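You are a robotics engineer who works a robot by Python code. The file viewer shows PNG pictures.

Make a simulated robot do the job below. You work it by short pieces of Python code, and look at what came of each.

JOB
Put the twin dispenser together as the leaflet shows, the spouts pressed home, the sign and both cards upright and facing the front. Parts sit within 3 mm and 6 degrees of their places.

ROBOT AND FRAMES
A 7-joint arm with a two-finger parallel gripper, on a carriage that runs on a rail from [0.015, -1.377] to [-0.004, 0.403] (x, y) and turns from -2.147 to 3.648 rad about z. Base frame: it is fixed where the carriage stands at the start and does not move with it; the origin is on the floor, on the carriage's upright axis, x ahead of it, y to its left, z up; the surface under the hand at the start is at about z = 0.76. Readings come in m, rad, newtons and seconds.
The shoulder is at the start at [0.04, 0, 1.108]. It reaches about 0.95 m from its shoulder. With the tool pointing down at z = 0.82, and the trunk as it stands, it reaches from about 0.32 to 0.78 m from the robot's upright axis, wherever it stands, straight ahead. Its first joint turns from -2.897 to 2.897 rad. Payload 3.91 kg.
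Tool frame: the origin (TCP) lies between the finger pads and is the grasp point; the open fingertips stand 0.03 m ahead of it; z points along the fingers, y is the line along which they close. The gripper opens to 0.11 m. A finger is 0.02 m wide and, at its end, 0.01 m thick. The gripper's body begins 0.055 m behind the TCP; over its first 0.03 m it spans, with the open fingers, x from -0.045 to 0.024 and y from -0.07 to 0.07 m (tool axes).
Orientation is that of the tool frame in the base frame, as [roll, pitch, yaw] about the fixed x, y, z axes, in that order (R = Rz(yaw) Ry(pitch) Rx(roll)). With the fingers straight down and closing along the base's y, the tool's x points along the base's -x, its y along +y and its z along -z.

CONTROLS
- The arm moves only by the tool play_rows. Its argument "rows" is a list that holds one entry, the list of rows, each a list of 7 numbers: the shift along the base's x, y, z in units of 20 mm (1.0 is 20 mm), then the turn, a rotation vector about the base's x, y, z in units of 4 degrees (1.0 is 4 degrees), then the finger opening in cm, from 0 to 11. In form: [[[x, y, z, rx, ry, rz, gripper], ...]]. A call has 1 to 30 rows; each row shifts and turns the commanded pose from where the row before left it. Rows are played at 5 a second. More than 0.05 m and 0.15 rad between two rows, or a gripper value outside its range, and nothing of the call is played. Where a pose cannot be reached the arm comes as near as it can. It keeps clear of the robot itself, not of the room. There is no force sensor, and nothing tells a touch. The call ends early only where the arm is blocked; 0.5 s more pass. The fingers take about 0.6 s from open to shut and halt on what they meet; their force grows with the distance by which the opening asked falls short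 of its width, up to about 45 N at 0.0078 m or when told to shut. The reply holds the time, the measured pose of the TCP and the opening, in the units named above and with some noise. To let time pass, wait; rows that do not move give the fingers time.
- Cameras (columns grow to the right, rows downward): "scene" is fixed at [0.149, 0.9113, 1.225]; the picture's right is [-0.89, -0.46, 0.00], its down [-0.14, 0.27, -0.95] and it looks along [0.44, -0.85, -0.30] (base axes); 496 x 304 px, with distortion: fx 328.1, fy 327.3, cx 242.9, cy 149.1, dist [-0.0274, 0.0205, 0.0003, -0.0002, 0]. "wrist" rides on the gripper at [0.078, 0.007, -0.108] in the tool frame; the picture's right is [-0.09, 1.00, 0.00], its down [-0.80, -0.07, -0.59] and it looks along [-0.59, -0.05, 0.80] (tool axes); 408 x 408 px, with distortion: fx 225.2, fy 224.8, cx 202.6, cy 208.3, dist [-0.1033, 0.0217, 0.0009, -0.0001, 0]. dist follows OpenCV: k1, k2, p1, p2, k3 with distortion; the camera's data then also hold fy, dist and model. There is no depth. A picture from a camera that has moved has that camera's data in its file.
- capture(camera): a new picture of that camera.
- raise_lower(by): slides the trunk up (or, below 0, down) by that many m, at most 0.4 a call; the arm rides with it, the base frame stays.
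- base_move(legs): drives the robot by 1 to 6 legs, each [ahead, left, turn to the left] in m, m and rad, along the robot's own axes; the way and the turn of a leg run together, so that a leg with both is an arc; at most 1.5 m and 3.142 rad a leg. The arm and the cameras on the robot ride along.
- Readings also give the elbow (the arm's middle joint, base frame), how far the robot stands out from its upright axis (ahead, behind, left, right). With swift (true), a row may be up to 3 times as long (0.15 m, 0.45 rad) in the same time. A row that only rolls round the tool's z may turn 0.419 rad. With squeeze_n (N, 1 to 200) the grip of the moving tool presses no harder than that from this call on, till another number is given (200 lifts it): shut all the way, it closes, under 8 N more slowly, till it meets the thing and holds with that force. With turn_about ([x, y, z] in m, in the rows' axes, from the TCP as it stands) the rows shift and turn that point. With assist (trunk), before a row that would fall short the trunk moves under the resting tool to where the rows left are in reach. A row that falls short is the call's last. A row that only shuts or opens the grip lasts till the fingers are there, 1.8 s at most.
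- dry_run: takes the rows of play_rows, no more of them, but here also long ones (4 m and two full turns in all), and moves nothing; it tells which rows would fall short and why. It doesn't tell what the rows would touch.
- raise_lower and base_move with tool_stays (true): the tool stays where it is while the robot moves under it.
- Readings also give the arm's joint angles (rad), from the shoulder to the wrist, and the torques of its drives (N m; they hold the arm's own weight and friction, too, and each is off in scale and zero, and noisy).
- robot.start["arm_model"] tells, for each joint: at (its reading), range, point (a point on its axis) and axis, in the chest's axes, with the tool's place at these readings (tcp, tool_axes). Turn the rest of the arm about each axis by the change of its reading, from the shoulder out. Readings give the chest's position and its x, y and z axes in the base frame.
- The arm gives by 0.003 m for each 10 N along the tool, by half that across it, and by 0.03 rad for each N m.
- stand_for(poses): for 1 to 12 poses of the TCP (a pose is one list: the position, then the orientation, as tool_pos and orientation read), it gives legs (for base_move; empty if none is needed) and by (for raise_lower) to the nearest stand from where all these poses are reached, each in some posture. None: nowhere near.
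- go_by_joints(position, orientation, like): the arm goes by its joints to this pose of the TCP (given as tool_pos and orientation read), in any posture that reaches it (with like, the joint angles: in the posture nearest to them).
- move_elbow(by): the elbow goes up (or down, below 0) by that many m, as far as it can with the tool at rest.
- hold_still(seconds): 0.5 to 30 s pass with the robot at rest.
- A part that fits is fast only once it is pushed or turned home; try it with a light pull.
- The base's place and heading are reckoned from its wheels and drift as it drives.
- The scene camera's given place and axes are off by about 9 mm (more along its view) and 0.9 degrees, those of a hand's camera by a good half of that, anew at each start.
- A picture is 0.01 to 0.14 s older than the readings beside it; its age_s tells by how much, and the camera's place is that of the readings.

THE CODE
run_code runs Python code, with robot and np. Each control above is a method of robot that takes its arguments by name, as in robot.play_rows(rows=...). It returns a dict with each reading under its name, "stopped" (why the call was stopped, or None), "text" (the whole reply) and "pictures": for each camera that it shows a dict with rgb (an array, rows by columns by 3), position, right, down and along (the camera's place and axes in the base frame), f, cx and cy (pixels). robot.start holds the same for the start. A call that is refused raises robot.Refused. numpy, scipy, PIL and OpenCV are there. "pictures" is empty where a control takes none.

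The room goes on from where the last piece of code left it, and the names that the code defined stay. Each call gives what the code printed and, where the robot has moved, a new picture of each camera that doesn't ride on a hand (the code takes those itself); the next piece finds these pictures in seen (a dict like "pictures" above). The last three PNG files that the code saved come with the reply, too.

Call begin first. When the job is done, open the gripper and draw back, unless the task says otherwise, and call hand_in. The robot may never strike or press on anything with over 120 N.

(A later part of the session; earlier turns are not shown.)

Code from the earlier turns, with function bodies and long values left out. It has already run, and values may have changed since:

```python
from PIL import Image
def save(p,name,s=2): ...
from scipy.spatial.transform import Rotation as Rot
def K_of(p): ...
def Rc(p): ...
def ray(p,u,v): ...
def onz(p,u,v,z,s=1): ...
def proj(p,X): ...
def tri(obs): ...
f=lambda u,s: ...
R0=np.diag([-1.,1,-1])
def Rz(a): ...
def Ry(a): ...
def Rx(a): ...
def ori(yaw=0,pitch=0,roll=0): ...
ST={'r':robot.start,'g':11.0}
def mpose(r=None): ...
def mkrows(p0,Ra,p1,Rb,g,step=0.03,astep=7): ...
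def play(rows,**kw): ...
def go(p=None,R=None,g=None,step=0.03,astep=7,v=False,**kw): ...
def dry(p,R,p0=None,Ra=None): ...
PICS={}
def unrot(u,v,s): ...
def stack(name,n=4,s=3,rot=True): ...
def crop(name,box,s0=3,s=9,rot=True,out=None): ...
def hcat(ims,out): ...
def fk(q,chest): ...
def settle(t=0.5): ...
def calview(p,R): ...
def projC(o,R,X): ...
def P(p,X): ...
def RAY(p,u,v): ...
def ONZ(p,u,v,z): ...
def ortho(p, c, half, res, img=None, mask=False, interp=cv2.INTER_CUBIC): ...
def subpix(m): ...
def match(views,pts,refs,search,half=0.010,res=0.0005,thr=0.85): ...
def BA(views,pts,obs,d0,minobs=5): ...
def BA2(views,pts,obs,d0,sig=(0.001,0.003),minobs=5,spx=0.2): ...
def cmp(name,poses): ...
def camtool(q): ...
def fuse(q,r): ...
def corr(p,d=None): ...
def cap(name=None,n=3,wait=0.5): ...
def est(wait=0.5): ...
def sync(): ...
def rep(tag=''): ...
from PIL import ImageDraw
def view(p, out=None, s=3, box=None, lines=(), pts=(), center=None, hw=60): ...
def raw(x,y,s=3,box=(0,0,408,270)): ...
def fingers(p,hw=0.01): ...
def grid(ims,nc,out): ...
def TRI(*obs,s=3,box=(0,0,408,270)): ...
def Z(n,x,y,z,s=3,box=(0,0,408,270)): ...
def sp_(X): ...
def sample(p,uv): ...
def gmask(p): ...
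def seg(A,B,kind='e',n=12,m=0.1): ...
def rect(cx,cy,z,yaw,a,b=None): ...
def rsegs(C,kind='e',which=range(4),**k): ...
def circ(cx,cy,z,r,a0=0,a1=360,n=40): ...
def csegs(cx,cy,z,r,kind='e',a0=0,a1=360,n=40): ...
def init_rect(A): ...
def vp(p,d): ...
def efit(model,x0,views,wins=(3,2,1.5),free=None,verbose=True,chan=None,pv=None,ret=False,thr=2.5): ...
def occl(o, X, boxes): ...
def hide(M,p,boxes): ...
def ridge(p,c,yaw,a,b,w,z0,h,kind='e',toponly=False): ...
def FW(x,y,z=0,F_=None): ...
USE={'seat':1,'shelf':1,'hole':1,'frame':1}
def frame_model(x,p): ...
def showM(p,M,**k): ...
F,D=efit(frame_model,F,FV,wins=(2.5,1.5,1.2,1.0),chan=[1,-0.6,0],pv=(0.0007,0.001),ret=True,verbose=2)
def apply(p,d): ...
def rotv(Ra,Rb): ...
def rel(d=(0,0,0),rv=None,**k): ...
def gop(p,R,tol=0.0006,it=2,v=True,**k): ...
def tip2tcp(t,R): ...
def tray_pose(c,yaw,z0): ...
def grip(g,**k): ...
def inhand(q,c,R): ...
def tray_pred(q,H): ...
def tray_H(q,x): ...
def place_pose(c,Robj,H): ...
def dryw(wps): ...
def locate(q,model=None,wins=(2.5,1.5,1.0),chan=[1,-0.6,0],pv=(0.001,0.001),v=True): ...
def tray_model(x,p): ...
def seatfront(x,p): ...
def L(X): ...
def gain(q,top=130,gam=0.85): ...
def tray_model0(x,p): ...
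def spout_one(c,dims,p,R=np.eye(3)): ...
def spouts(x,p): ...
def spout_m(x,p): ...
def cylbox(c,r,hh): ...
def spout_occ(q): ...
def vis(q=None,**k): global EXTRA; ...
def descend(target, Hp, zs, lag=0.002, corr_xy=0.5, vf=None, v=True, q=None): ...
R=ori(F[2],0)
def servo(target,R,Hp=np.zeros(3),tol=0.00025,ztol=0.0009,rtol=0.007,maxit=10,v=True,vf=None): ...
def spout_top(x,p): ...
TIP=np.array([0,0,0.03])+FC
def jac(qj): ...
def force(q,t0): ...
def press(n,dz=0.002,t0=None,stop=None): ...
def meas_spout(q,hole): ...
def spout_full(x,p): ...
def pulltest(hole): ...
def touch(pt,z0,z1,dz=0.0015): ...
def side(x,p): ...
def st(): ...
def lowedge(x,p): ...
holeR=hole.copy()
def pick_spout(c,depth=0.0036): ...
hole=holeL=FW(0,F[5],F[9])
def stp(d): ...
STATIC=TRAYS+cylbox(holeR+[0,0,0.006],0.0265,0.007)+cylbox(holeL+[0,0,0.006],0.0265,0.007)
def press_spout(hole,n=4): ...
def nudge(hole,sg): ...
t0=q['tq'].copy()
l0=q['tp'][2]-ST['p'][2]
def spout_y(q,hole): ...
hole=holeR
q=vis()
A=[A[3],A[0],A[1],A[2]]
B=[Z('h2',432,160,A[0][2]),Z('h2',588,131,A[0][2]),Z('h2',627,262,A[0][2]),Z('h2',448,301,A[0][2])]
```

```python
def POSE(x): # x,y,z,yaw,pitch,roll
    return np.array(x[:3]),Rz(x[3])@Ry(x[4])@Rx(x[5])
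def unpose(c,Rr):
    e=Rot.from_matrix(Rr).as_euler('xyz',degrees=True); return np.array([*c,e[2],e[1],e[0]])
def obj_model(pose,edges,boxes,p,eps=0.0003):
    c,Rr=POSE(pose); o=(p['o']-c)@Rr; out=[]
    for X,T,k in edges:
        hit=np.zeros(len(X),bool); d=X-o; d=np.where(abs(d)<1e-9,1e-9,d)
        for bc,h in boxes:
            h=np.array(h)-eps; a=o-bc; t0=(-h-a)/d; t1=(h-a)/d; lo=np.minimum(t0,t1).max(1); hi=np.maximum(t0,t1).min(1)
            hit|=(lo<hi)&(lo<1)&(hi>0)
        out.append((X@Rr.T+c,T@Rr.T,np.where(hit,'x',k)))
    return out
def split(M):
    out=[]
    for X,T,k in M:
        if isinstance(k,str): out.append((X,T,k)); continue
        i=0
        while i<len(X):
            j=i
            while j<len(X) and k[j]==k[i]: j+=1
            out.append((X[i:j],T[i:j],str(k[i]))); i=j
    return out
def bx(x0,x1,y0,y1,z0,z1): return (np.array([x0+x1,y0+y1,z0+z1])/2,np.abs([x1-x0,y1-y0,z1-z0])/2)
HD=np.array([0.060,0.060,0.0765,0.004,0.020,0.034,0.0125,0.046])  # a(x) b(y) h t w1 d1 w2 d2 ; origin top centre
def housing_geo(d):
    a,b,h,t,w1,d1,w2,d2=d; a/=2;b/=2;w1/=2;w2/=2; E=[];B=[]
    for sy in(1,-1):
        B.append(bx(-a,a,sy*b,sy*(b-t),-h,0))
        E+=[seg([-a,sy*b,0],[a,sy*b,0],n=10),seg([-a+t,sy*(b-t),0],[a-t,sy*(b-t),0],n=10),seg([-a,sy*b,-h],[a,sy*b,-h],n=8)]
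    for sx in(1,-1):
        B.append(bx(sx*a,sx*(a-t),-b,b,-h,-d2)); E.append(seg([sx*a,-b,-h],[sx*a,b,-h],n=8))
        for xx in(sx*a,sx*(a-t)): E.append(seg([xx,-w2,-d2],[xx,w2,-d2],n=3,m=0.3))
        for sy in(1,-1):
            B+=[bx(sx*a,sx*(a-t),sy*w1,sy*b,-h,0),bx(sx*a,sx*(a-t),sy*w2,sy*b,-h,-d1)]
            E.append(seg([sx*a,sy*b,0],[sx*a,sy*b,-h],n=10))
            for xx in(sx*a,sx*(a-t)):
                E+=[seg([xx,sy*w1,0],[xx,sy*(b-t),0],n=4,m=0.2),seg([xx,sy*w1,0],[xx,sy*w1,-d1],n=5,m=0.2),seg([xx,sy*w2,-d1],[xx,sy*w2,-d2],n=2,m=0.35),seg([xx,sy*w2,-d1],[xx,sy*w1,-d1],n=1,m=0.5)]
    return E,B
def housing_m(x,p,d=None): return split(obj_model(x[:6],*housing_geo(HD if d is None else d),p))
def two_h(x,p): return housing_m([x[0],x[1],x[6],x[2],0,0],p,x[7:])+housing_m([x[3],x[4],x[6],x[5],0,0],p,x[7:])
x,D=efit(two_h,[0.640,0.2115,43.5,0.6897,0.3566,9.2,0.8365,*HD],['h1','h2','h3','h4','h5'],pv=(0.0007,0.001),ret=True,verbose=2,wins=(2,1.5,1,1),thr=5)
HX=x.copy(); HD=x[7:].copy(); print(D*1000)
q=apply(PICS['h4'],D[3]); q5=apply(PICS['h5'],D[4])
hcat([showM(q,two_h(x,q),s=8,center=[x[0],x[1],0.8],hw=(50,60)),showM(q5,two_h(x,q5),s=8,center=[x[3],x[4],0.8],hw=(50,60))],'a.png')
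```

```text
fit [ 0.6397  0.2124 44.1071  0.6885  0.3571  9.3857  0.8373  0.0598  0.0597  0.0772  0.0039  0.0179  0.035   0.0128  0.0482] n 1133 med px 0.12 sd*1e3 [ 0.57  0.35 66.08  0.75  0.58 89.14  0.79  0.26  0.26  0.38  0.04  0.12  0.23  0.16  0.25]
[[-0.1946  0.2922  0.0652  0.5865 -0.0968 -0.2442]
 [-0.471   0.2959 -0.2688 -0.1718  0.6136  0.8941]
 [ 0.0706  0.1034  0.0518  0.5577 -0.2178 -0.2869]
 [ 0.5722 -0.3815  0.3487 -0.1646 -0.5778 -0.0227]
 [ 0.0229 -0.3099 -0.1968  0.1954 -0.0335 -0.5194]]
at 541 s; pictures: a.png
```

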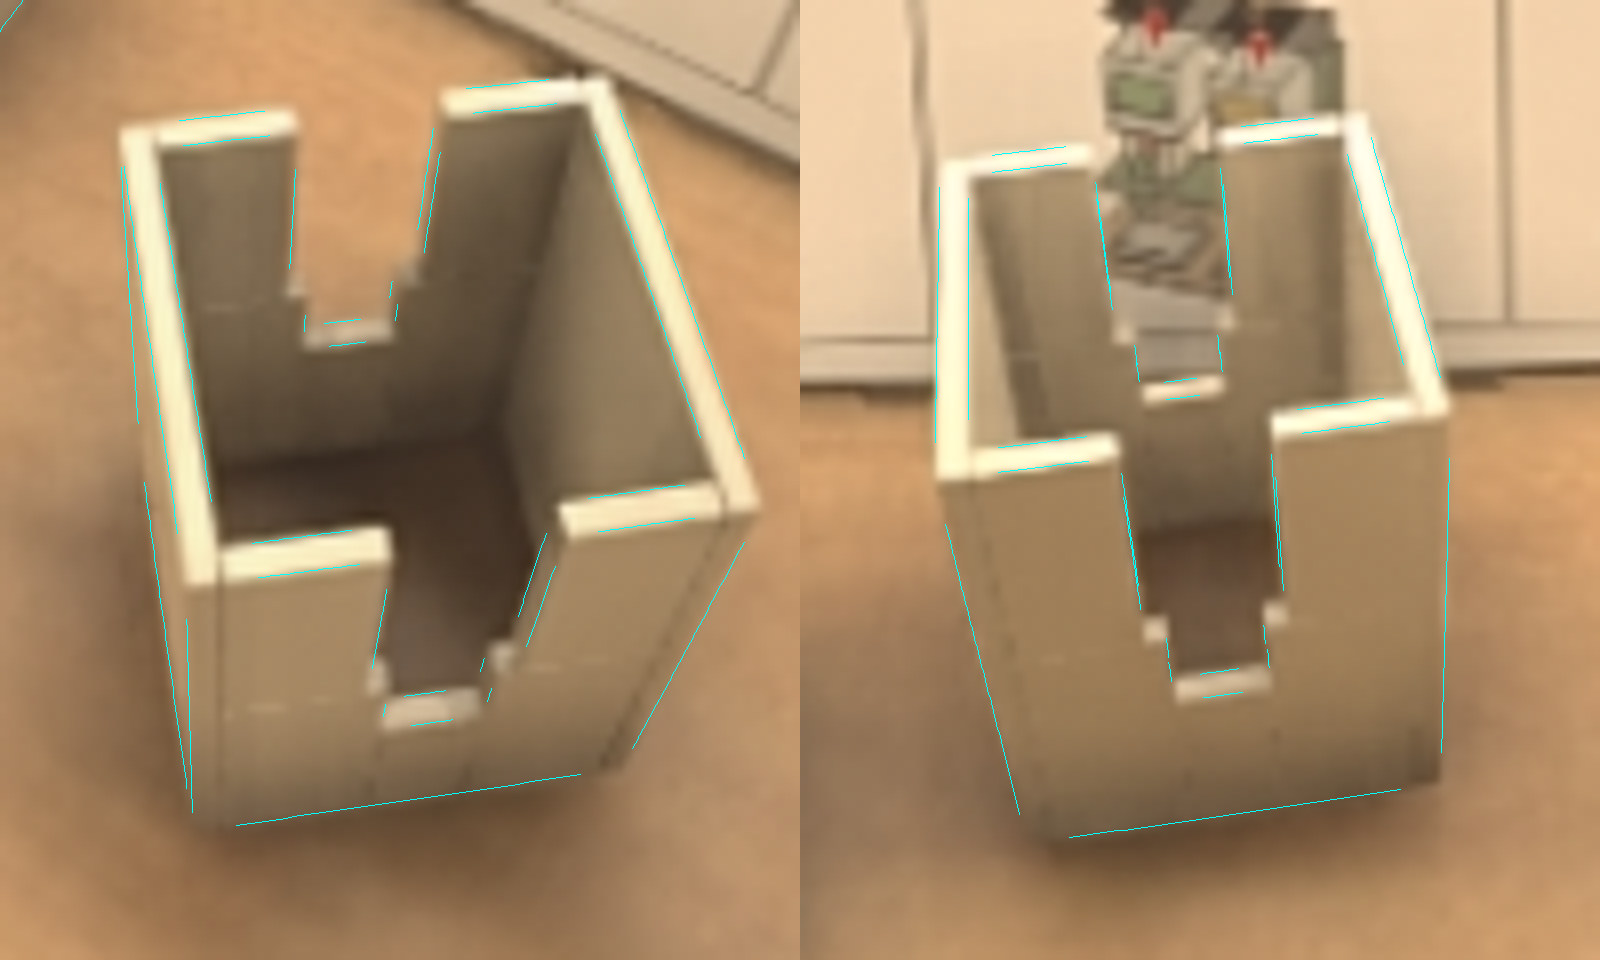

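```python
HD=np.array([0.060,0.060,0.0773,0.004,0.018,0.035,0.013,0.048])
def approach(model,x,gpose,hover=(0.03,),g=None,free=(0,1,2,3),tol=0.0008,**fk_):
    # gpose(x)->(tcp,R). goes down in stages, re-measuring the part
    tp,Rg=gpose(x); go(tp+[0,0,hover[0]],Rg,g=g)
    for h in list(hover[1:])+[0,0,0,0]:
        q=cap(); x=efit(model,x,[q],free=free,verbose=False,**fk_); tp,Rg=gpose(x); e=tp+[0,0,h]-q['tp']; er=rotv(Rg,q['tR'])
        print('part',np.round(x,4),'e mm',np.round(e*1000,1),np.round(np.degrees(er),2))
        if h==0 and np.linalg.norm(e)<tol*1.5 and np.linalg.norm(er)<0.01: break
        big=np.linalg.norm(e)>0.003; rel(e*(1 if big else 0.7),er*(0.8 if np.linalg.norm(er)>0.005 else 0),step=0.01)
    else:
        q=cap(); x=efit(model,x,[q],free=free,verbose=False,**fk_)
    return q,x
def Hof(q,x): return inhand(q,*POSE(x))
def pred(q,H): return unpose(q['tp']+q['tR']@H[0],q['tR']@H[1])
def printH(H,Rn): print('H',np.round(H[0]*1000,2),'rot',np.round(np.degrees(rotv(H[1],Rn)),2))
def housing_grip(pitch):
    def f(x):
        Rg=ori(x[3],pitch); return tip2tcp(np.array(x[:3])+[0,0,-0.024],Rg)-Rg@[0,0,0]+Rz(x[3])@[0.010*np.tan(np.radians(pitch)),0,0],Rg
    return f
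x2=[HX[3],HX[4],HX[6],HX[5],0,0]
for pit in(0,15,25): print(pit,dry(*housing_grip(pit)(x2)))
go([0.62,0.25,0.93],ori(30,0),g=8.5)
q,x=approach(housing_m,[HX[0],HX[1],HX[6],HX[2],0,0],housing_grip(0),hover=(0.04,0.015),thr=5,wins=(3,1.5,1))
H=Hof(q,x); printH(H,R0); print(grip(5,squeeze_n=35)); rel([0,0,0.03],step=0.01); q=cap()
x=efit(housing_m,pred(q,H),[q],thr=5,wins=(2,1.5,1),verbose=2); H=Hof(q,x); printH(H,R0)
showM(q,housing_m(x,q),s=7,center=x[:3]-[0,0,0.02],hw=(80,75),out='a.png')
```

```text
0 would fall short: row 2 (row 2: the arm is stretched; short by 0.04 m and 0.105 rad; no clear posture reaches the last pose from here; with assist the robot looks for a place from which the rows are in reach)
15 every row is in reach
25 every row is in reach
part [ 0.6392  0.2127  0.8374 44.3408  0.      0.    ] e mm [  1.6   2.3 -21.9] [-0.17 -0.21  0.47]
part [ 0.6401  0.2126  0.8371 44.2021  0.      0.    ] e mm [  0.9  -1.  -16.1] [ 0.35  0.04 -0.11]
part [ 0.6398  0.2128  0.8381 44.1792  0.      0.    ] e mm [-0.3 -0.3  1. ] [-0.1  -0.14 -0.06]
H [0.37 0.8  5.  ] rot [ 0.17 -0.03  0.06]
0.0594
fit [ 0.6382  0.2114  0.8679 44.2516 -0.0334 -0.0013] n 143 med px 0.22 sd*1e3 [  0.09   0.08   0.17  86.75  85.31 155.91]
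H [0.34 0.55 5.08] rot [ 0.19 -0.01  0.04]
at 551 s; pictures: scene, a.png
```

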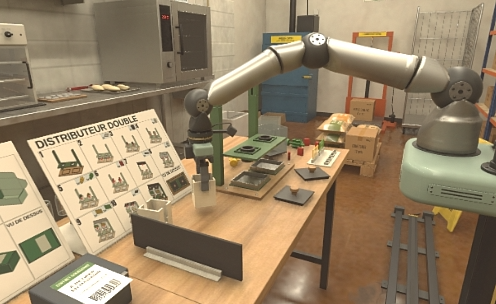

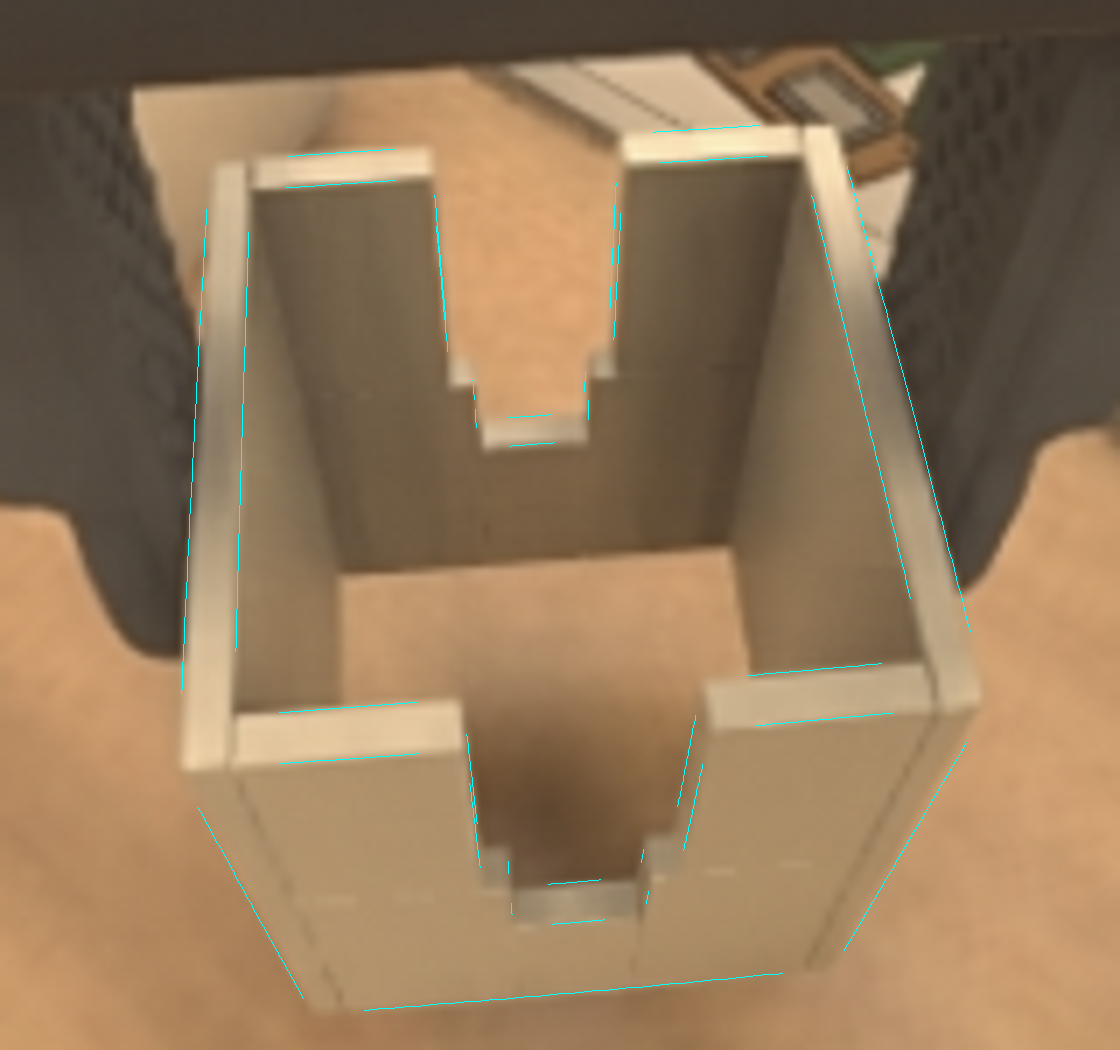

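```python
USE['hole']=0
def held_occ(boxes):
    def f(q):
        c=q['tp']+q['tR']@H[0]; Rr=q['tR']@H[1]; yaw=np.degrees(np.arctan2(Rr[1,0],Rr[0,0]))
        return [(c+Rr@bc,yaw,np.array(h)+0.001) for bc,h in boxes]
    return f
OCC=held_occ([bx(-.03,.03,-.03,.03,-HD[2],0)])
def setup_place(pt_obj,yaw):
    Rg=Rz(yaw)@H[1].T; Hb=H[0]+H[1]@np.array(pt_obj); return Rg,Hb
Rg,Hb=setup_place([0,0,-HD[2]],F[2]); tgt=holeR
go([0.60,0.21,1.02],ST['R']); go([0.58,0.1,1.02],Rg); go(tgt+[-0.01,0,0.045]-Rg@Hb,Rg); go(tgt+[0,0,0.018]-Rg@Hb,Rg,step=0.01)
q=servo(tgt+[0,0,0.016],Rg,Hb,tol=0.0005)
x=efit(housing_m,pred(q,H),[q],thr=5,wins=(2,1.5,1)); printH(Hof(q,x),R0)
showM(q,frame_model(F,q)+housing_m(pred(q,H),q),s=4,out='a.png')
```

```text
servo 0 [ 1.86 -0.56  1.67] [-0.07  0.05 -0.03]
  servo 2 [-0.43  0.21 -0.62] [-0.06  0.08  0.  ]
fit [ 0.6133 -0.1664  0.9786  0.8065 -0.0472  0.2225] n 143 med px 0.2 
H [0.21 0.48 5.24] rot [0.02 0.03 0.02]
at 560 s; pictures: scene, a.png
```

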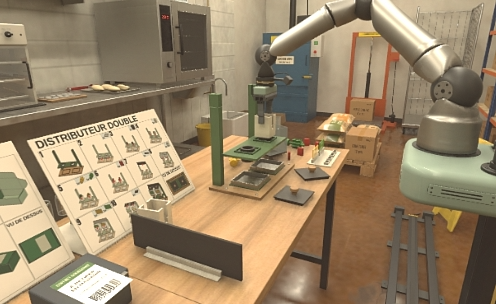

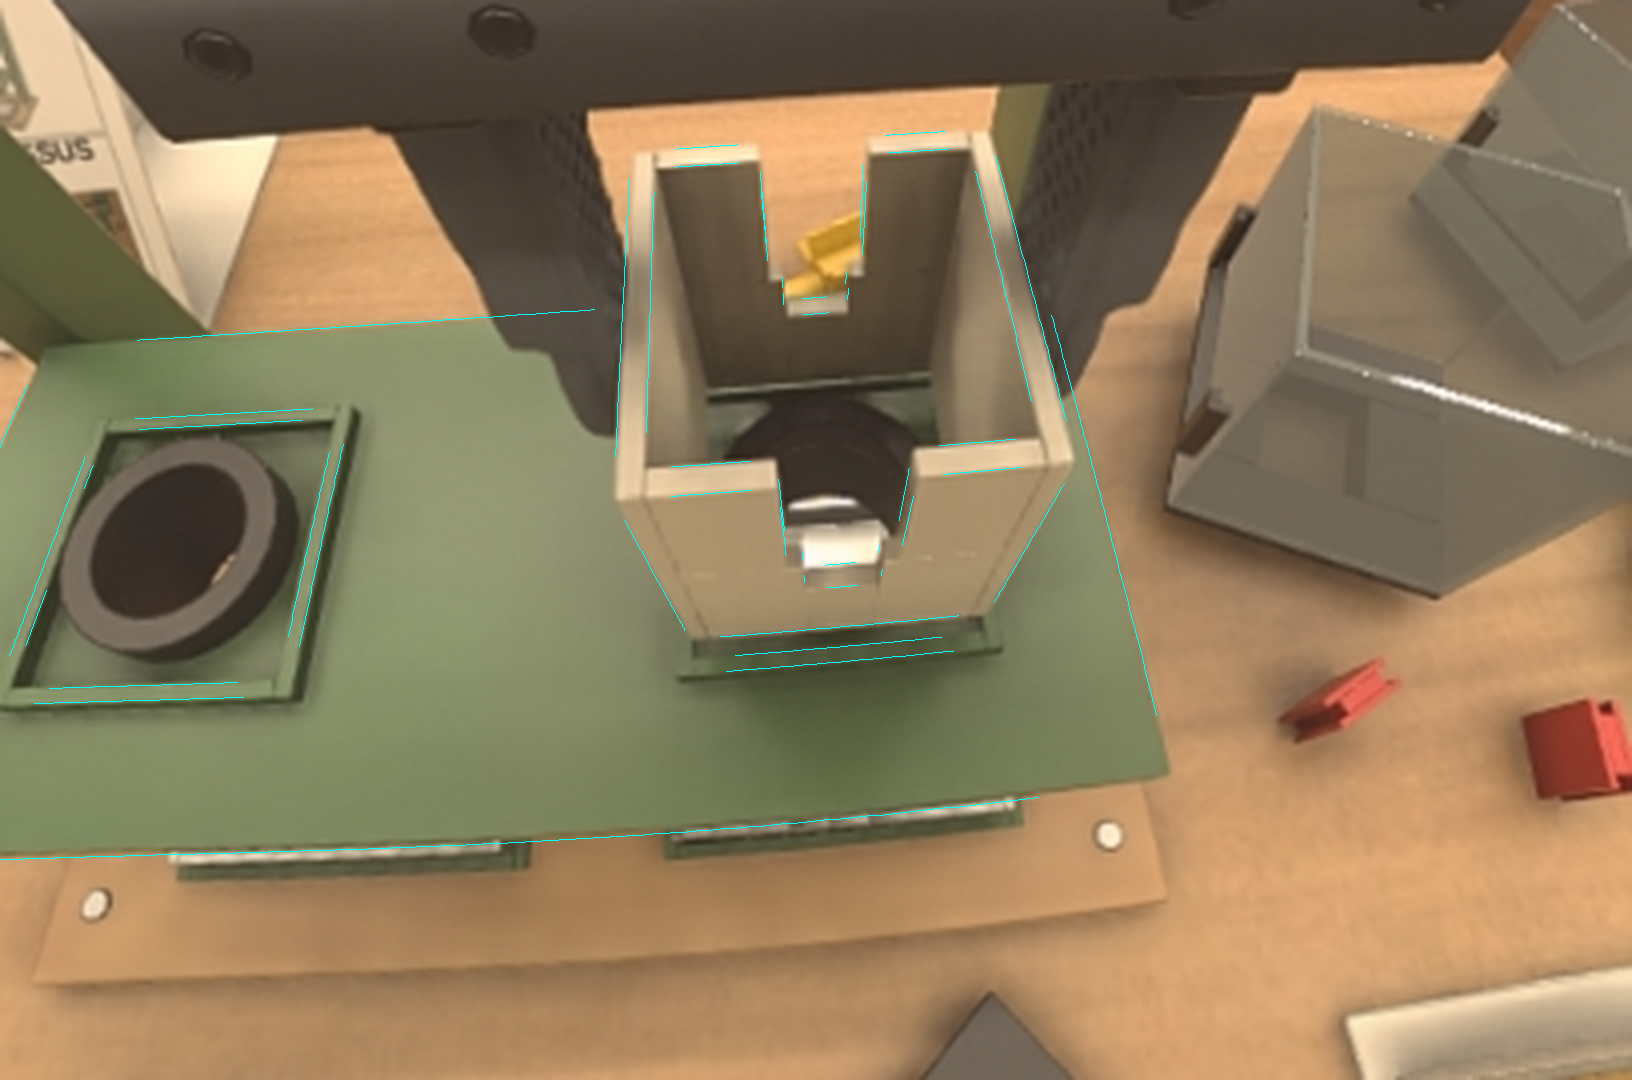

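```python
H2=Hof(q,x); H=((H[0]+H2[0])/2,Rot.from_matrix([H[1],H2[1]]).mean().as_matrix()); Rg,Hb=setup_place([0,0,-HD[2]],F[2])
q=servo(tgt+[0,0,0.013],Rg,Hb,tol=0.0003)
ok,q=descend(tgt,Hb,F[9]+np.array([0.011,0.009,0.0075,0.006,0.0045,0.003,0.0015,0,-0.0015]),q=q,lag=0.002); print(ok)
view(q,'a.png',s=8,center=tgt+[-0.02,0,0],hw=(80,50))
```

```text
servo 0 [-0.48  0.18 -3.5 ] [-0.14  0.07 -0.01]
  servo 10 [-0.57  0.13  0.12] [-0.12  0.11  0.  ]
  down to 0.8959 at [ 0.06 -0.31 11.33] lag 0.3 rot [ 0.03 -0.11  0.  ] tq [  1.32 -22.34  -7.84]
  down to 0.8939 at [-0.2   0.11  9.27] lag 0.3 rot [ 0.12 -0.04  0.01] tq [  1.48 -22.05  -7.87]
  down to 0.8924 at [-0.3   0.14  8.06] lag 0.6 rot [ 0.11 -0.17 -0.03] tq [  1.71 -22.55  -7.38]
  down to 0.8909 at [-0.16  0.13  6.11] lag 0.1 rot [ 0.08 -0.04 -0.02] tq [  1.47 -22.28  -7.59]
  down to 0.8894 at [ 0.19 -0.34  4.49] lag -0.0 rot [ 0.15 -0.08 -0.07] tq [  0.86 -23.01  -7.56]
  down to 0.8879 at [ 0.1  -0.25  3.2 ] lag 0.2 rot [ 0.08 -0.09 -0.05] tq [  1.37 -22.54  -7.57]
  down to 0.8864 at [ 0.15 -0.2   1.95] lag 0.4 rot [ 0.02 -0.06 -0.06] tq [  1.61 -22.31  -7.82]
  down to 0.8849 at [ 0.04 -0.32  0.4 ] lag 0.4 rot [ 0.1   0.01 -0.06] tq [  1.52 -21.55  -6.71]
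  down to 0.8834 at [-0.01 -0.3   0.48] lag 2.0 rot [ 0.11  0.01 -0.06] tq [  1.25 -19.23  -6.62]
True
at 578 s; pictures: scene, a.png
```

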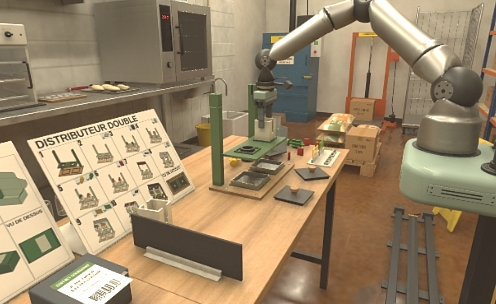

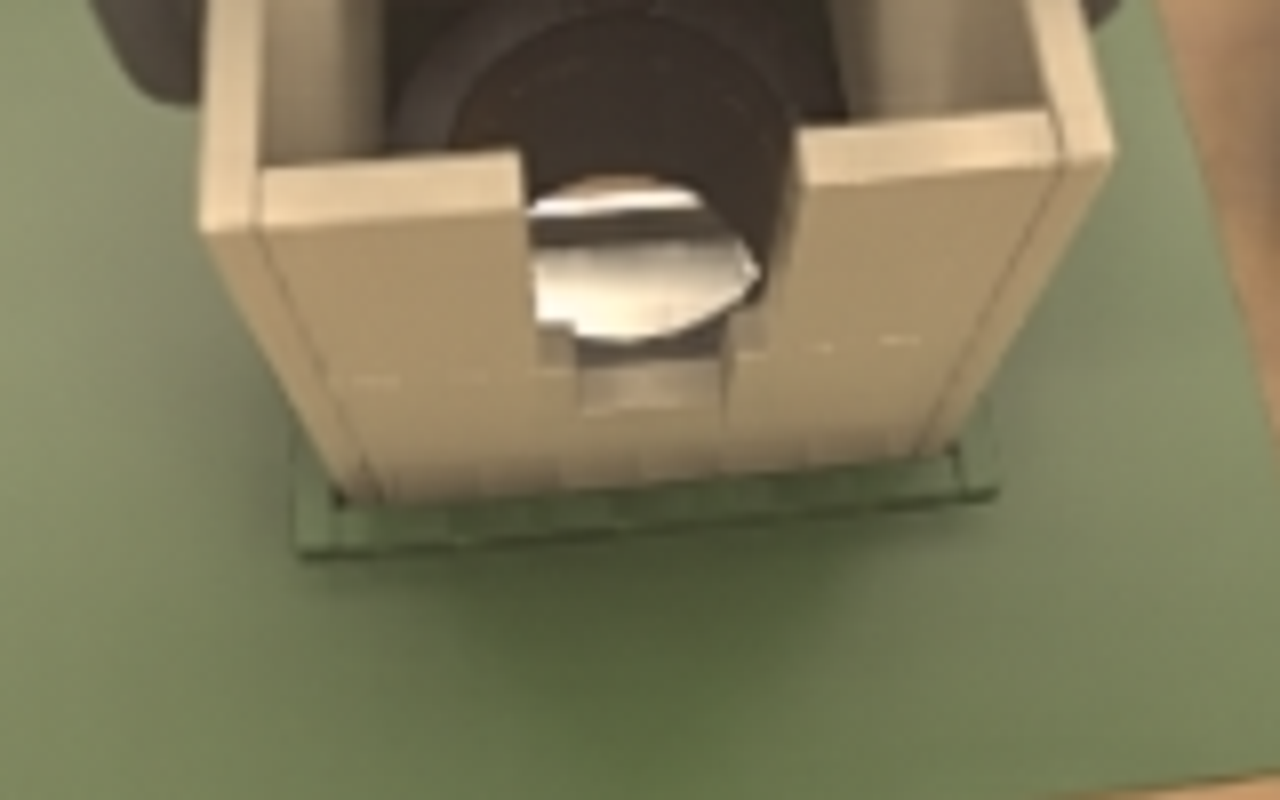

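```python
rel([0,0,0.0015]); grip(7.5); rel([0,0,0.035],step=0.012); OCC=None
HBOX=lambda h:(h+[0,0,HD[2]/2],F[2],[0.031,0.031,HD[2]/2+0.001])
STATIC=STATIC+[HBOX(holeR)]
q=vis(); xR=efit(housing_m,[*(holeR+[0,0,HD[2]]),F[2],0,0],[q],thr=5,wins=(2,1.5,1)); print((xR[:3]-holeR)*1000)
view(gain(q,150),'b.png',s=7,center=holeR+[0,0,0.04],hw=(70,70))
go([0.58,-0.1,1.02],ori(0,10)); go([0.58,0.15,1.02],ori(5,20)); go([0.64,0.33,0.95],ori(9,20),g=8.5)
q,x=approach(housing_m,x2,housing_grip(20),hover=(0.045,0.015),thr=5,wins=(3,1.5,1))
Rn=ori(0,20).T
H=Hof(q,x); printH(H,Rn); print(grip(5,squeeze_n=35)); rel([0,0,0.03],step=0.01); q=cap()
x=efit(housing_m,pred(q,H),[q],thr=5,wins=(2,1.5,1),verbose=2); H=Hof(q,x); printH(H,Rn)
showM(q,housing_m(x,q),s=6,center=x[:3]-[0,0,0.03],hw=(80,80),out='a.png')
```

```text
fit [ 0.6129 -0.1666  0.9626  0.6791 -0.1263 -0.0287] n 166 med px 0.19 
[ 0.0563 -0.5401 77.7074]
part [0.6889 0.3566 0.8376 9.6645 0.     0.    ] e mm [  3.7   1.4 -27.2] [-0.11  0.15  0.26]
part [0.6895 0.3572 0.8375 9.6287 0.     0.    ] e mm [ -0.4   0.5 -13.3] [ 0.05 -0.38  0.26]
part [0.6891 0.3576 0.8375 9.5421 0.     0.    ] e mm [-0.3 -1.5 -0.6] [-0.12  0.09 -0.28]
part [0.6888 0.3571 0.8379 9.6376 0.     0.    ] e mm [ 0.1 -0.1  0.4] [-0.18  0.09 -0.27]
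H [-5.    0.59  5.84] rot [0.24 0.11 0.2 ]
0.0595
fit [0.6889 0.3574 0.8672 9.5726 0.0691 0.0496] n 122 med px 0.21 sd*1e3 [  0.14   0.07   0.13 102.43  93.23 146.25]
H [-5.12  0.54  5.94] rot [-0.02  0.14 -0.16]
at 595 s; pictures: scene, b.png, a.png
```

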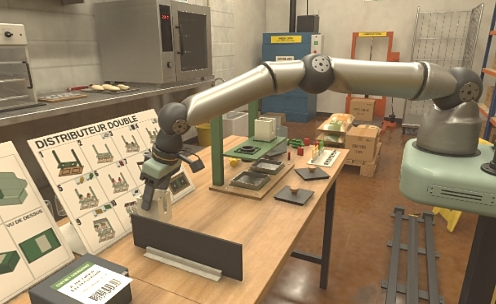

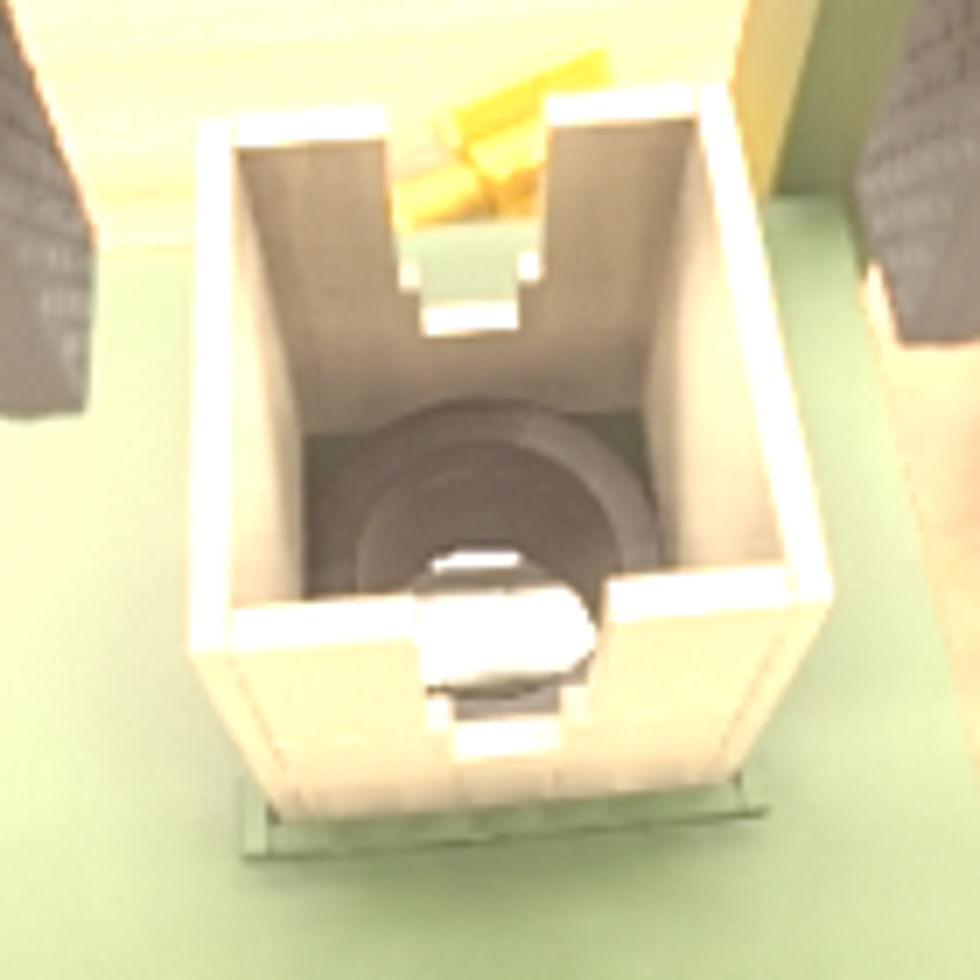

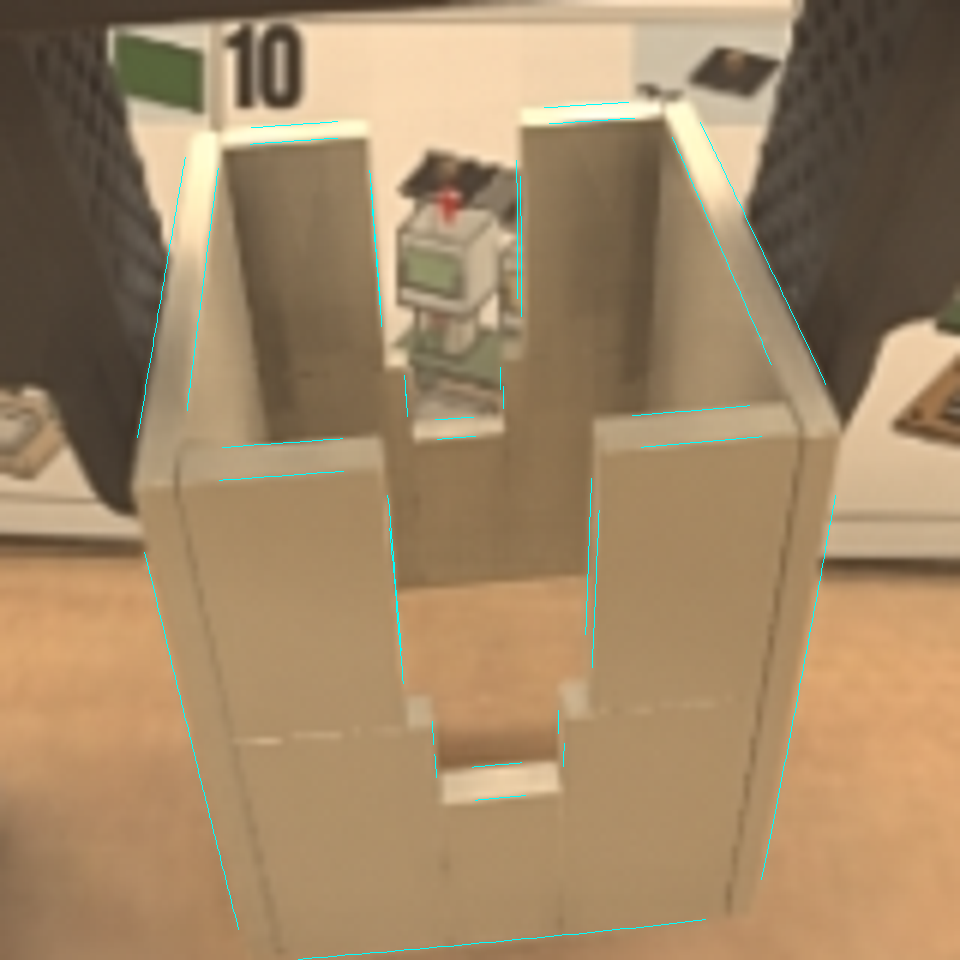

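```python
OCC=held_occ([bx(-.03,.03,-.03,.03,-HD[2],0)])
Rg,Hb=setup_place([0,0,-HD[2]],F[2]); tgt=holeL
go([0.63,0.33,1.0],ST['R']); go([0.57,0.12,1.02],Rg); go(tgt+[-0.015,0,0.045]-Rg@Hb,Rg); go(tgt+[0,0,0.018]-Rg@Hb,Rg,step=0.01)
q=servo(tgt+[0,0,0.016],Rg,Hb,tol=0.0005)
x=efit(housing_m,pred(q,H),[q],thr=5,wins=(2,1.5,1)); printH(Hof(q,x),Rn)
def avgH(H,H2): return ((H[0]+H2[0])/2,Rot.from_matrix([H[1],H2[1]]).mean().as_matrix())
H=avgH(H,Hof(q,x)); Rg,Hb=setup_place([0,0,-HD[2]],F[2])
q=servo(tgt+[0,0,0.013],Rg,Hb,tol=0.0003)
showM(q,frame_model(F,q)+housing_m(pred(q,H),q),s=4,out='a.png')
```

```text
servo 0 [ 1.45 -0.91  1.21] [-0.09 -0.18  0.06]
  servo 7 [ 0.15  0.16 -0.19] [-0.1  -0.19  0.04]
fit [ 0.6109 -0.0163  0.9783  0.667   0.2823 -0.0231] n 139 med px 0.18 
H [-5.16  0.53  6.  ] rot [ 0.13  0.23 -0.12]
  servo 0 [-0.06  0.02 -2.65] [-0.03 -0.21  0.09]
  servo 1 [-0.16  0.05  0.21] [ 0.   -0.26  0.1 ]
at 611 s; pictures: scene, a.png
```

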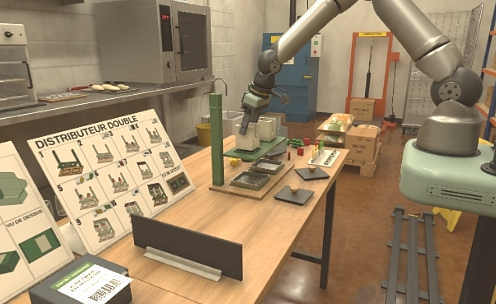

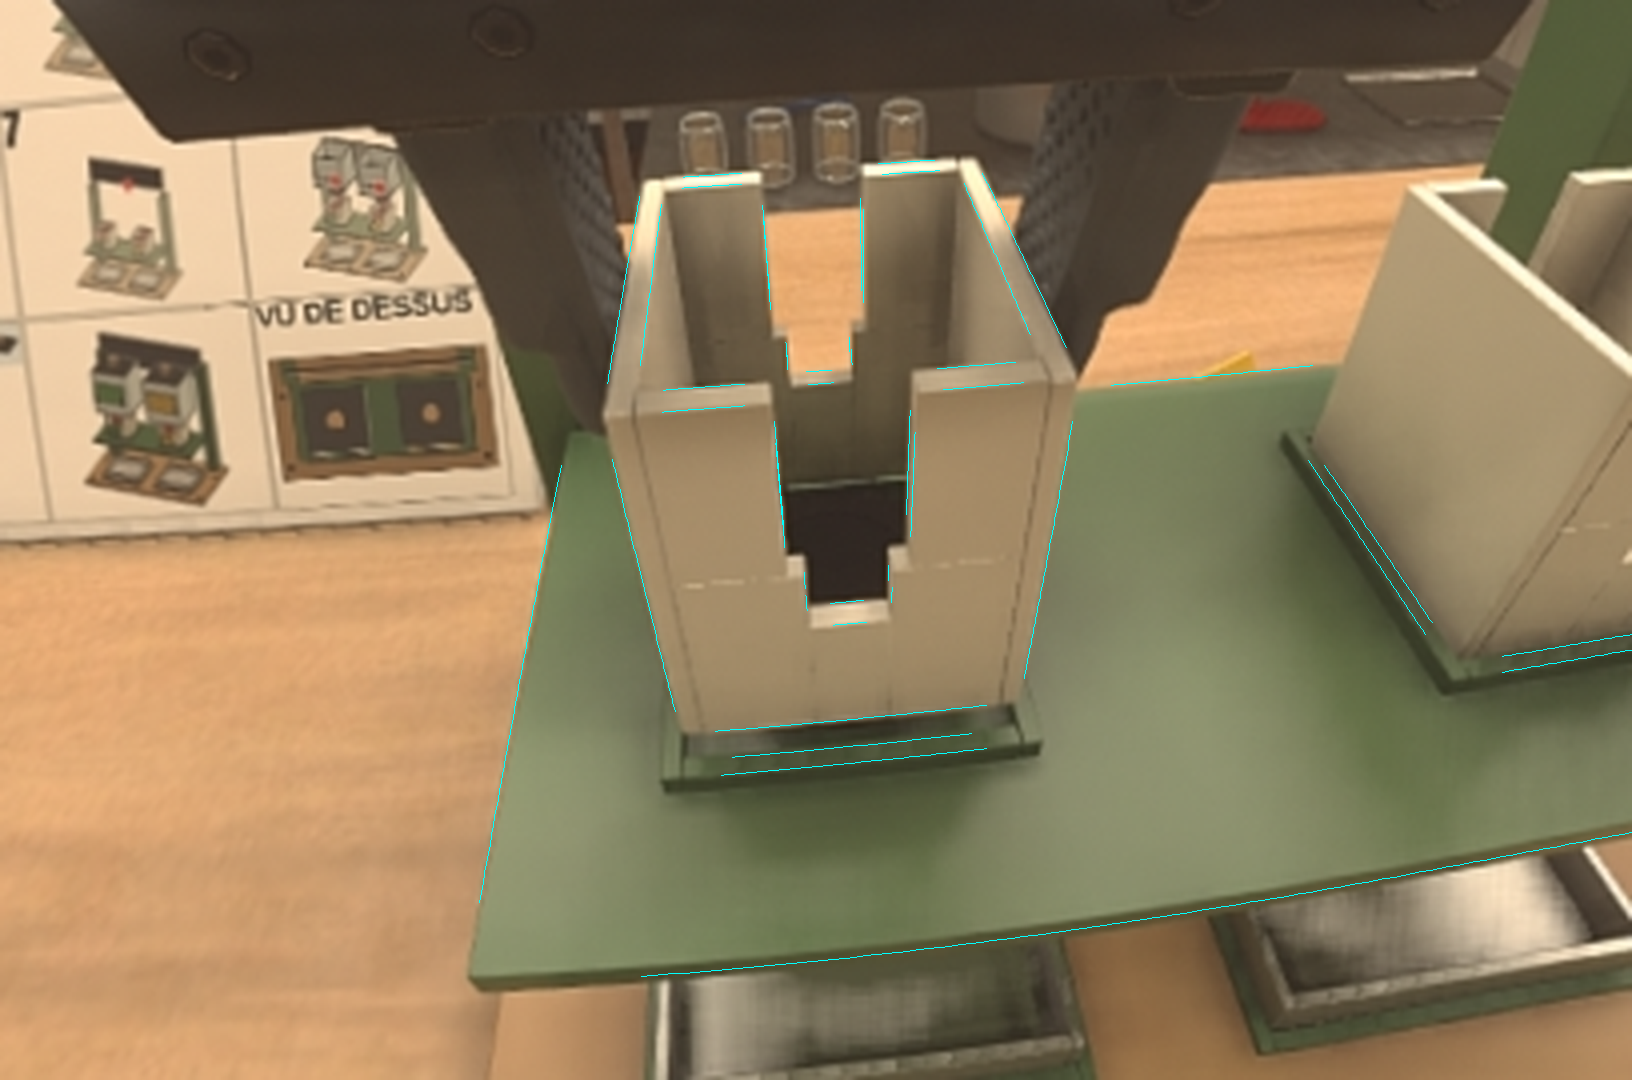

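```python
ok,q=descend(tgt,Hb,F[9]+np.array([0.011,0.009,0.0075,0.006,0.0045,0.003,0.0015,0,-0.0012]),q=q,lag=0.002); print(ok)
view(q,'a.png',s=8,center=tgt+[-0.02,0,0],hw=(80,50))
```

```text
down to 0.8959 at [ 0.4  -0.11 10.98] lag -0.0 rot [ 0.08  0.23 -0.04] tq [  1.45 -19.53  -8.01]
  down to 0.8939 at [-1.23 -0.3  10.01] lag 1.0 rot [ 0.    0.26 -0.08] tq [  1.25 -19.81  -7.75]
  down to 0.8924 at [-0.94 -0.17  7.28] lag -0.2 rot [ 0.07  0.29 -0.08] tq [  1.29 -19.9   -8.05]
  down to 0.8909 at [-1.07 -0.34  6.62] lag 0.6 rot [ 0.12  0.23 -0.01] tq [  1.31 -20.12  -8.21]
  down to 0.8894 at [-0.92 -0.21  5.55] lag 1.0 rot [ 0.08  0.21 -0.09] tq [  1.49 -19.83  -7.95]
  down to 0.8879 at [-0.79  0.58  3.86] lag 0.9 rot [ 0.02  0.51 -0.02] tq [  1.57 -19.44  -9.32]
  down to 0.8864 at [1.07 0.82 1.96] lag 0.5 rot [-0.05  0.52  0.05] tq [  1.44 -19.95  -9.06]
  down to 0.8849 at [-0.53  0.63  0.56] lag 0.6 rot [0.04 0.41 0.07] tq [  2.15 -19.63  -7.95]
  down to 0.8837 at [1.06 0.34 0.36] lag 1.6 rot [0.2  0.19 0.11] tq [  2.67 -18.95  -7.62]
True
at 620 s; pictures: scene, a.png
```

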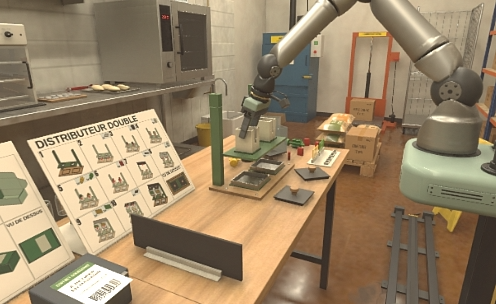

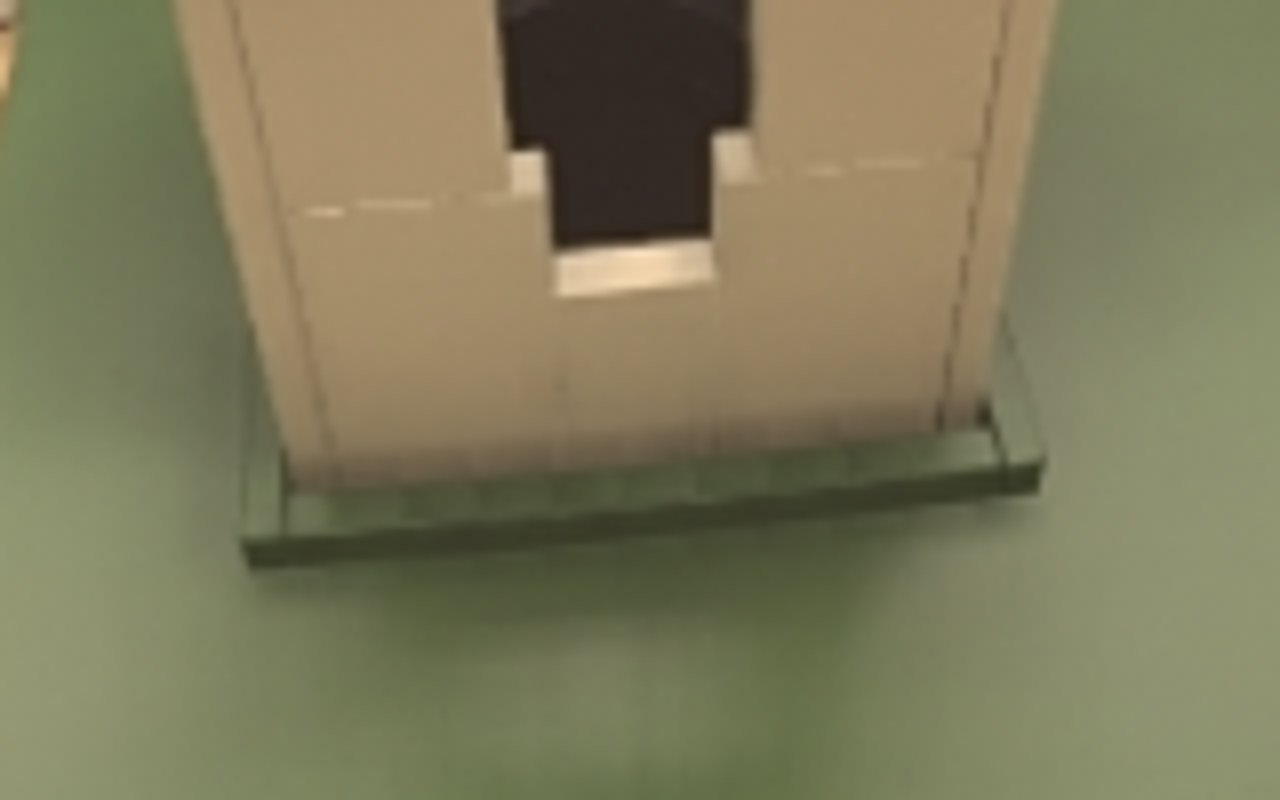

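```python
rel([0,0,0.0012]); grip(7.5); rel([-0.005,0,0.04],step=0.012); OCC=None
STATIC=STATIC+[HBOX(holeL)]
ims=[]; HP={}
for nm,h in(('L',holeL),('R',holeR)):
    go(h+[0.008,0,0.135],R); q=vis(cap(n=8)); PICS['in'+nm]=q
    xh=efit(housing_m,[*(h+[0,0,HD[2]]),F[2],0,0],[q],thr=5,wins=(2,1.5,1),free=[0,1,2,3]); print((xh[:3]-h)*1000); HP[nm]=xh
    c,Rr=POSE(xh); hb=[(c+Rr@bc,xh[3],np.array(hh)+0.0008) for bc,hh in housing_geo(HD)[1]]
    m=lambda x,p:hide(csegs(*x[:3],0.018,'e',0,360,60)+csegs(*x[:3],0.025,'e',-100,100,30),p,hb)
    x=efit(m,h+[0,0,0.0109],[q],free=[0,1],thr=1.2,wins=(1.5,1)); print('spout',nm,(x-h)*1000)
    ims.append(showM(gain(q,110),m(x,q),s=10,center=h+[0,0,0.04],hw=(40,50)))
hcat(ims,'a.png')
```

```text
fit [ 0.6107 -0.0162  0.9631  0.9274  0.      0.    ] n 170 med px 0.15 
[-0.056  -0.2625 78.2624]
fit [ 0.6107 -0.0166  0.8958] n 60 med px 0.17 
spout L [-0.0758 -0.6313 10.9   ]
fit [ 0.6125 -0.1664  0.9628  0.6461  0.      0.    ] n 165 med px 0.18 
[-0.3327 -0.3672 77.9721]
fit [ 0.6125 -0.1665  0.8958] n 69 med px 0.29 
spout R [-0.3183 -0.4316 10.9   ]
at 627 s; pictures: scene, a.png
```

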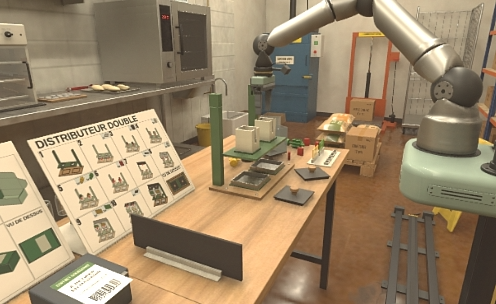

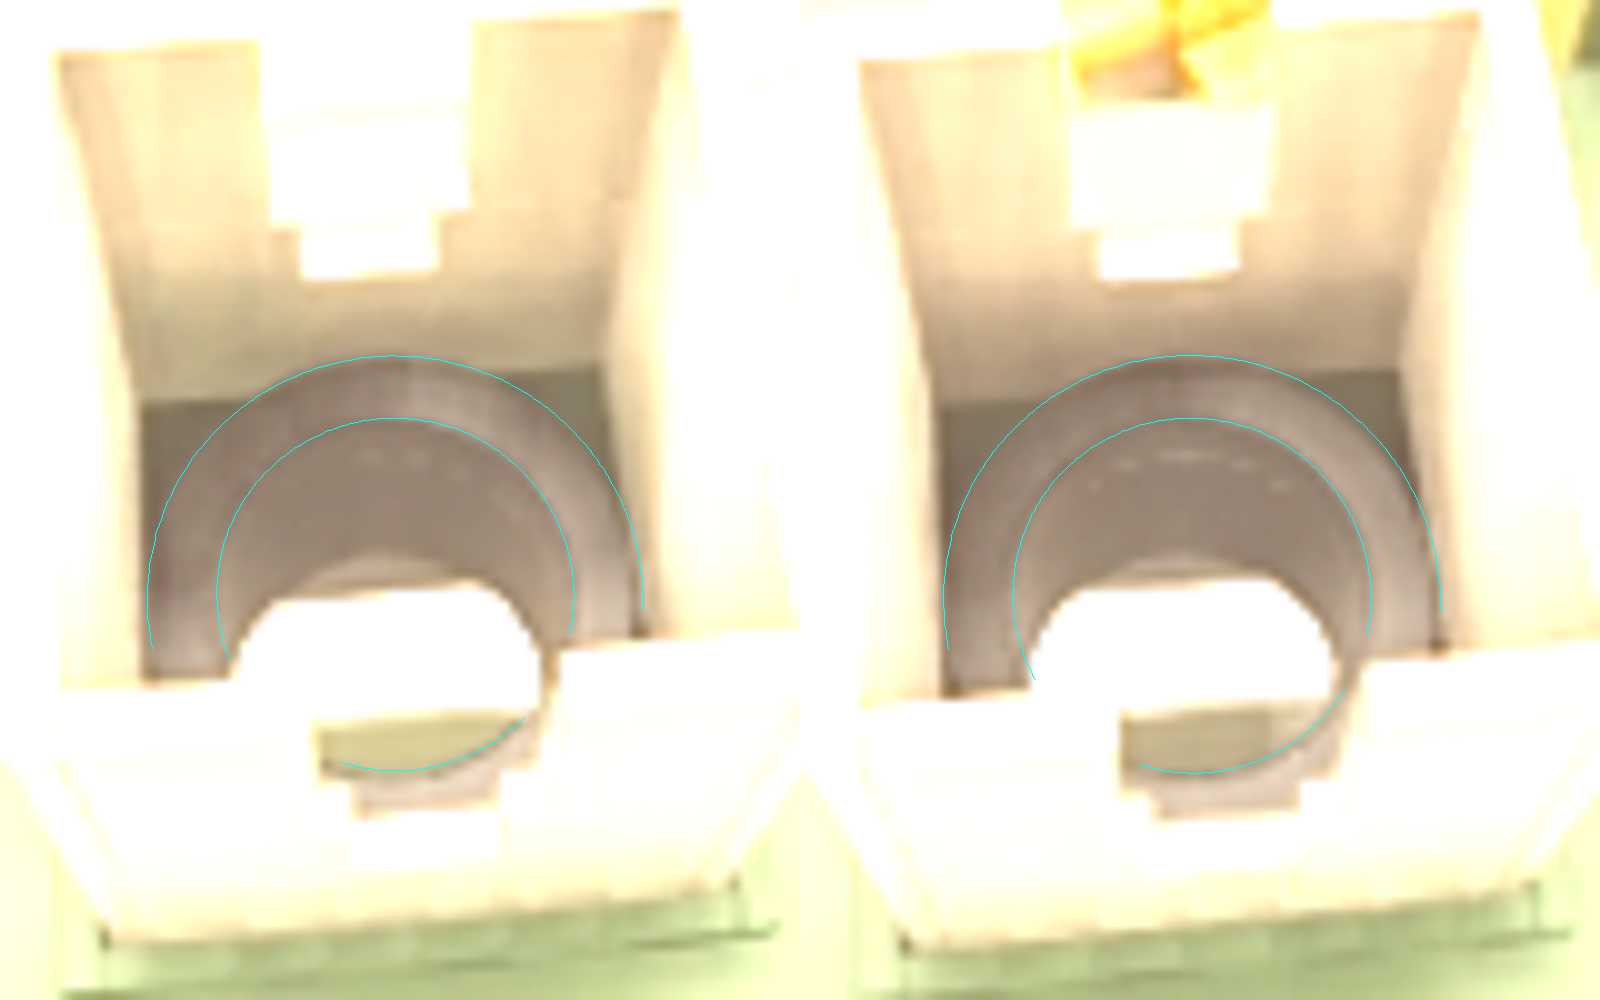

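```python
p=PICS['f0']
for n,(a,b) in dict(tipL=(1537,925),tipR=(1663,918),s1L=(1531,858),s1R=(1668,845),stepL=(1503,850),stepR=(1697,838),topL=(1475,632),topR=(1735,628),blkL=(1457,625),blkR=(1760,615),end=(1600,941)).items():
    o,d=RAY(p,*raw(a-1040,b-560,4,(80,120,340,260))); o=p['tR'].T@(o-p['tp']); d=p['tR'].T@d
    print(n,np.round((o+d*(0.0105-o[0])/d[0])*1000,1),np.round((o+d*(0.0135-o[0])/d[0])*1000,1))
go([0.56,-0.1,1.05],R,g=1.4); go([0.40,0.2,1.1],ori(0,0)); go([0.33,0.52,1.10],ori(117,0)); q=cap()
S1=robot.capture(camera='scene')['pictures']['scene']
im=Image.fromarray(S1['rgb']); u,v=proj(S1,q['tp']+[0,0,0.04])[0]; box=(int(u-80),max(0,int(v-80)),int(u+80),int(v+70)); im=im.crop(box); im=im.resize((im.width*7,im.height*7),Image.BICUBIC)
dr=ImageDraw.Draw(im)
def sp_(X): 
    uv=proj(S1,np.array(X)@q['tR'].T+q['tp']); return [((a-box[0]+.5)*7,(b-box[1]+.5)*7) for a,b in uv]
for z in np.arange(-0.12,0.04,0.02): dr.line(sp_([[0,-0.08,z],[0,0.08,z]]),fill='cyan' if abs(z)>1e-6 else 'red')
for y in np.arange(-0.08,0.081,0.02): dr.line(sp_([[0,y,-0.12],[0,y,0.03]]),fill='cyan' if abs(y)>1e-6 else 'red')
im.save('a.png')
```

```text
tipL [10.5 10.5 20.9] [13.5 10.3 15. ]
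tipR [10.5 -9.2 21.9] [13.5 -8.4 15.9]
s1L [10.5 10.3  0.7] [13.5 10.2 -4.3]
s1R [10.5 -8.4 -0.1] [13.5 -7.7 -5.1]
stepL [10.5 13.9 -1.9] [13.5 13.6 -6.8]
stepR [ 10.5 -12.3  -1.3] [ 13.5 -11.4  -6.3]
topL [ 10.5  13.4 -42.7] [ 13.5  13.2 -45.6]
topR [ 10.5 -12.4 -41. ] [ 13.5 -11.4 -44.1]
blkL [ 10.5  15.1 -43.8] [ 13.5  14.7 -46.7]
blkR [ 10.5 -14.7 -42.6] [ 13.5 -13.6 -45.6]
end [10.5  0.6 28.4] [13.5  1.  22. ]
at 635 s; pictures: scene, a.png
```

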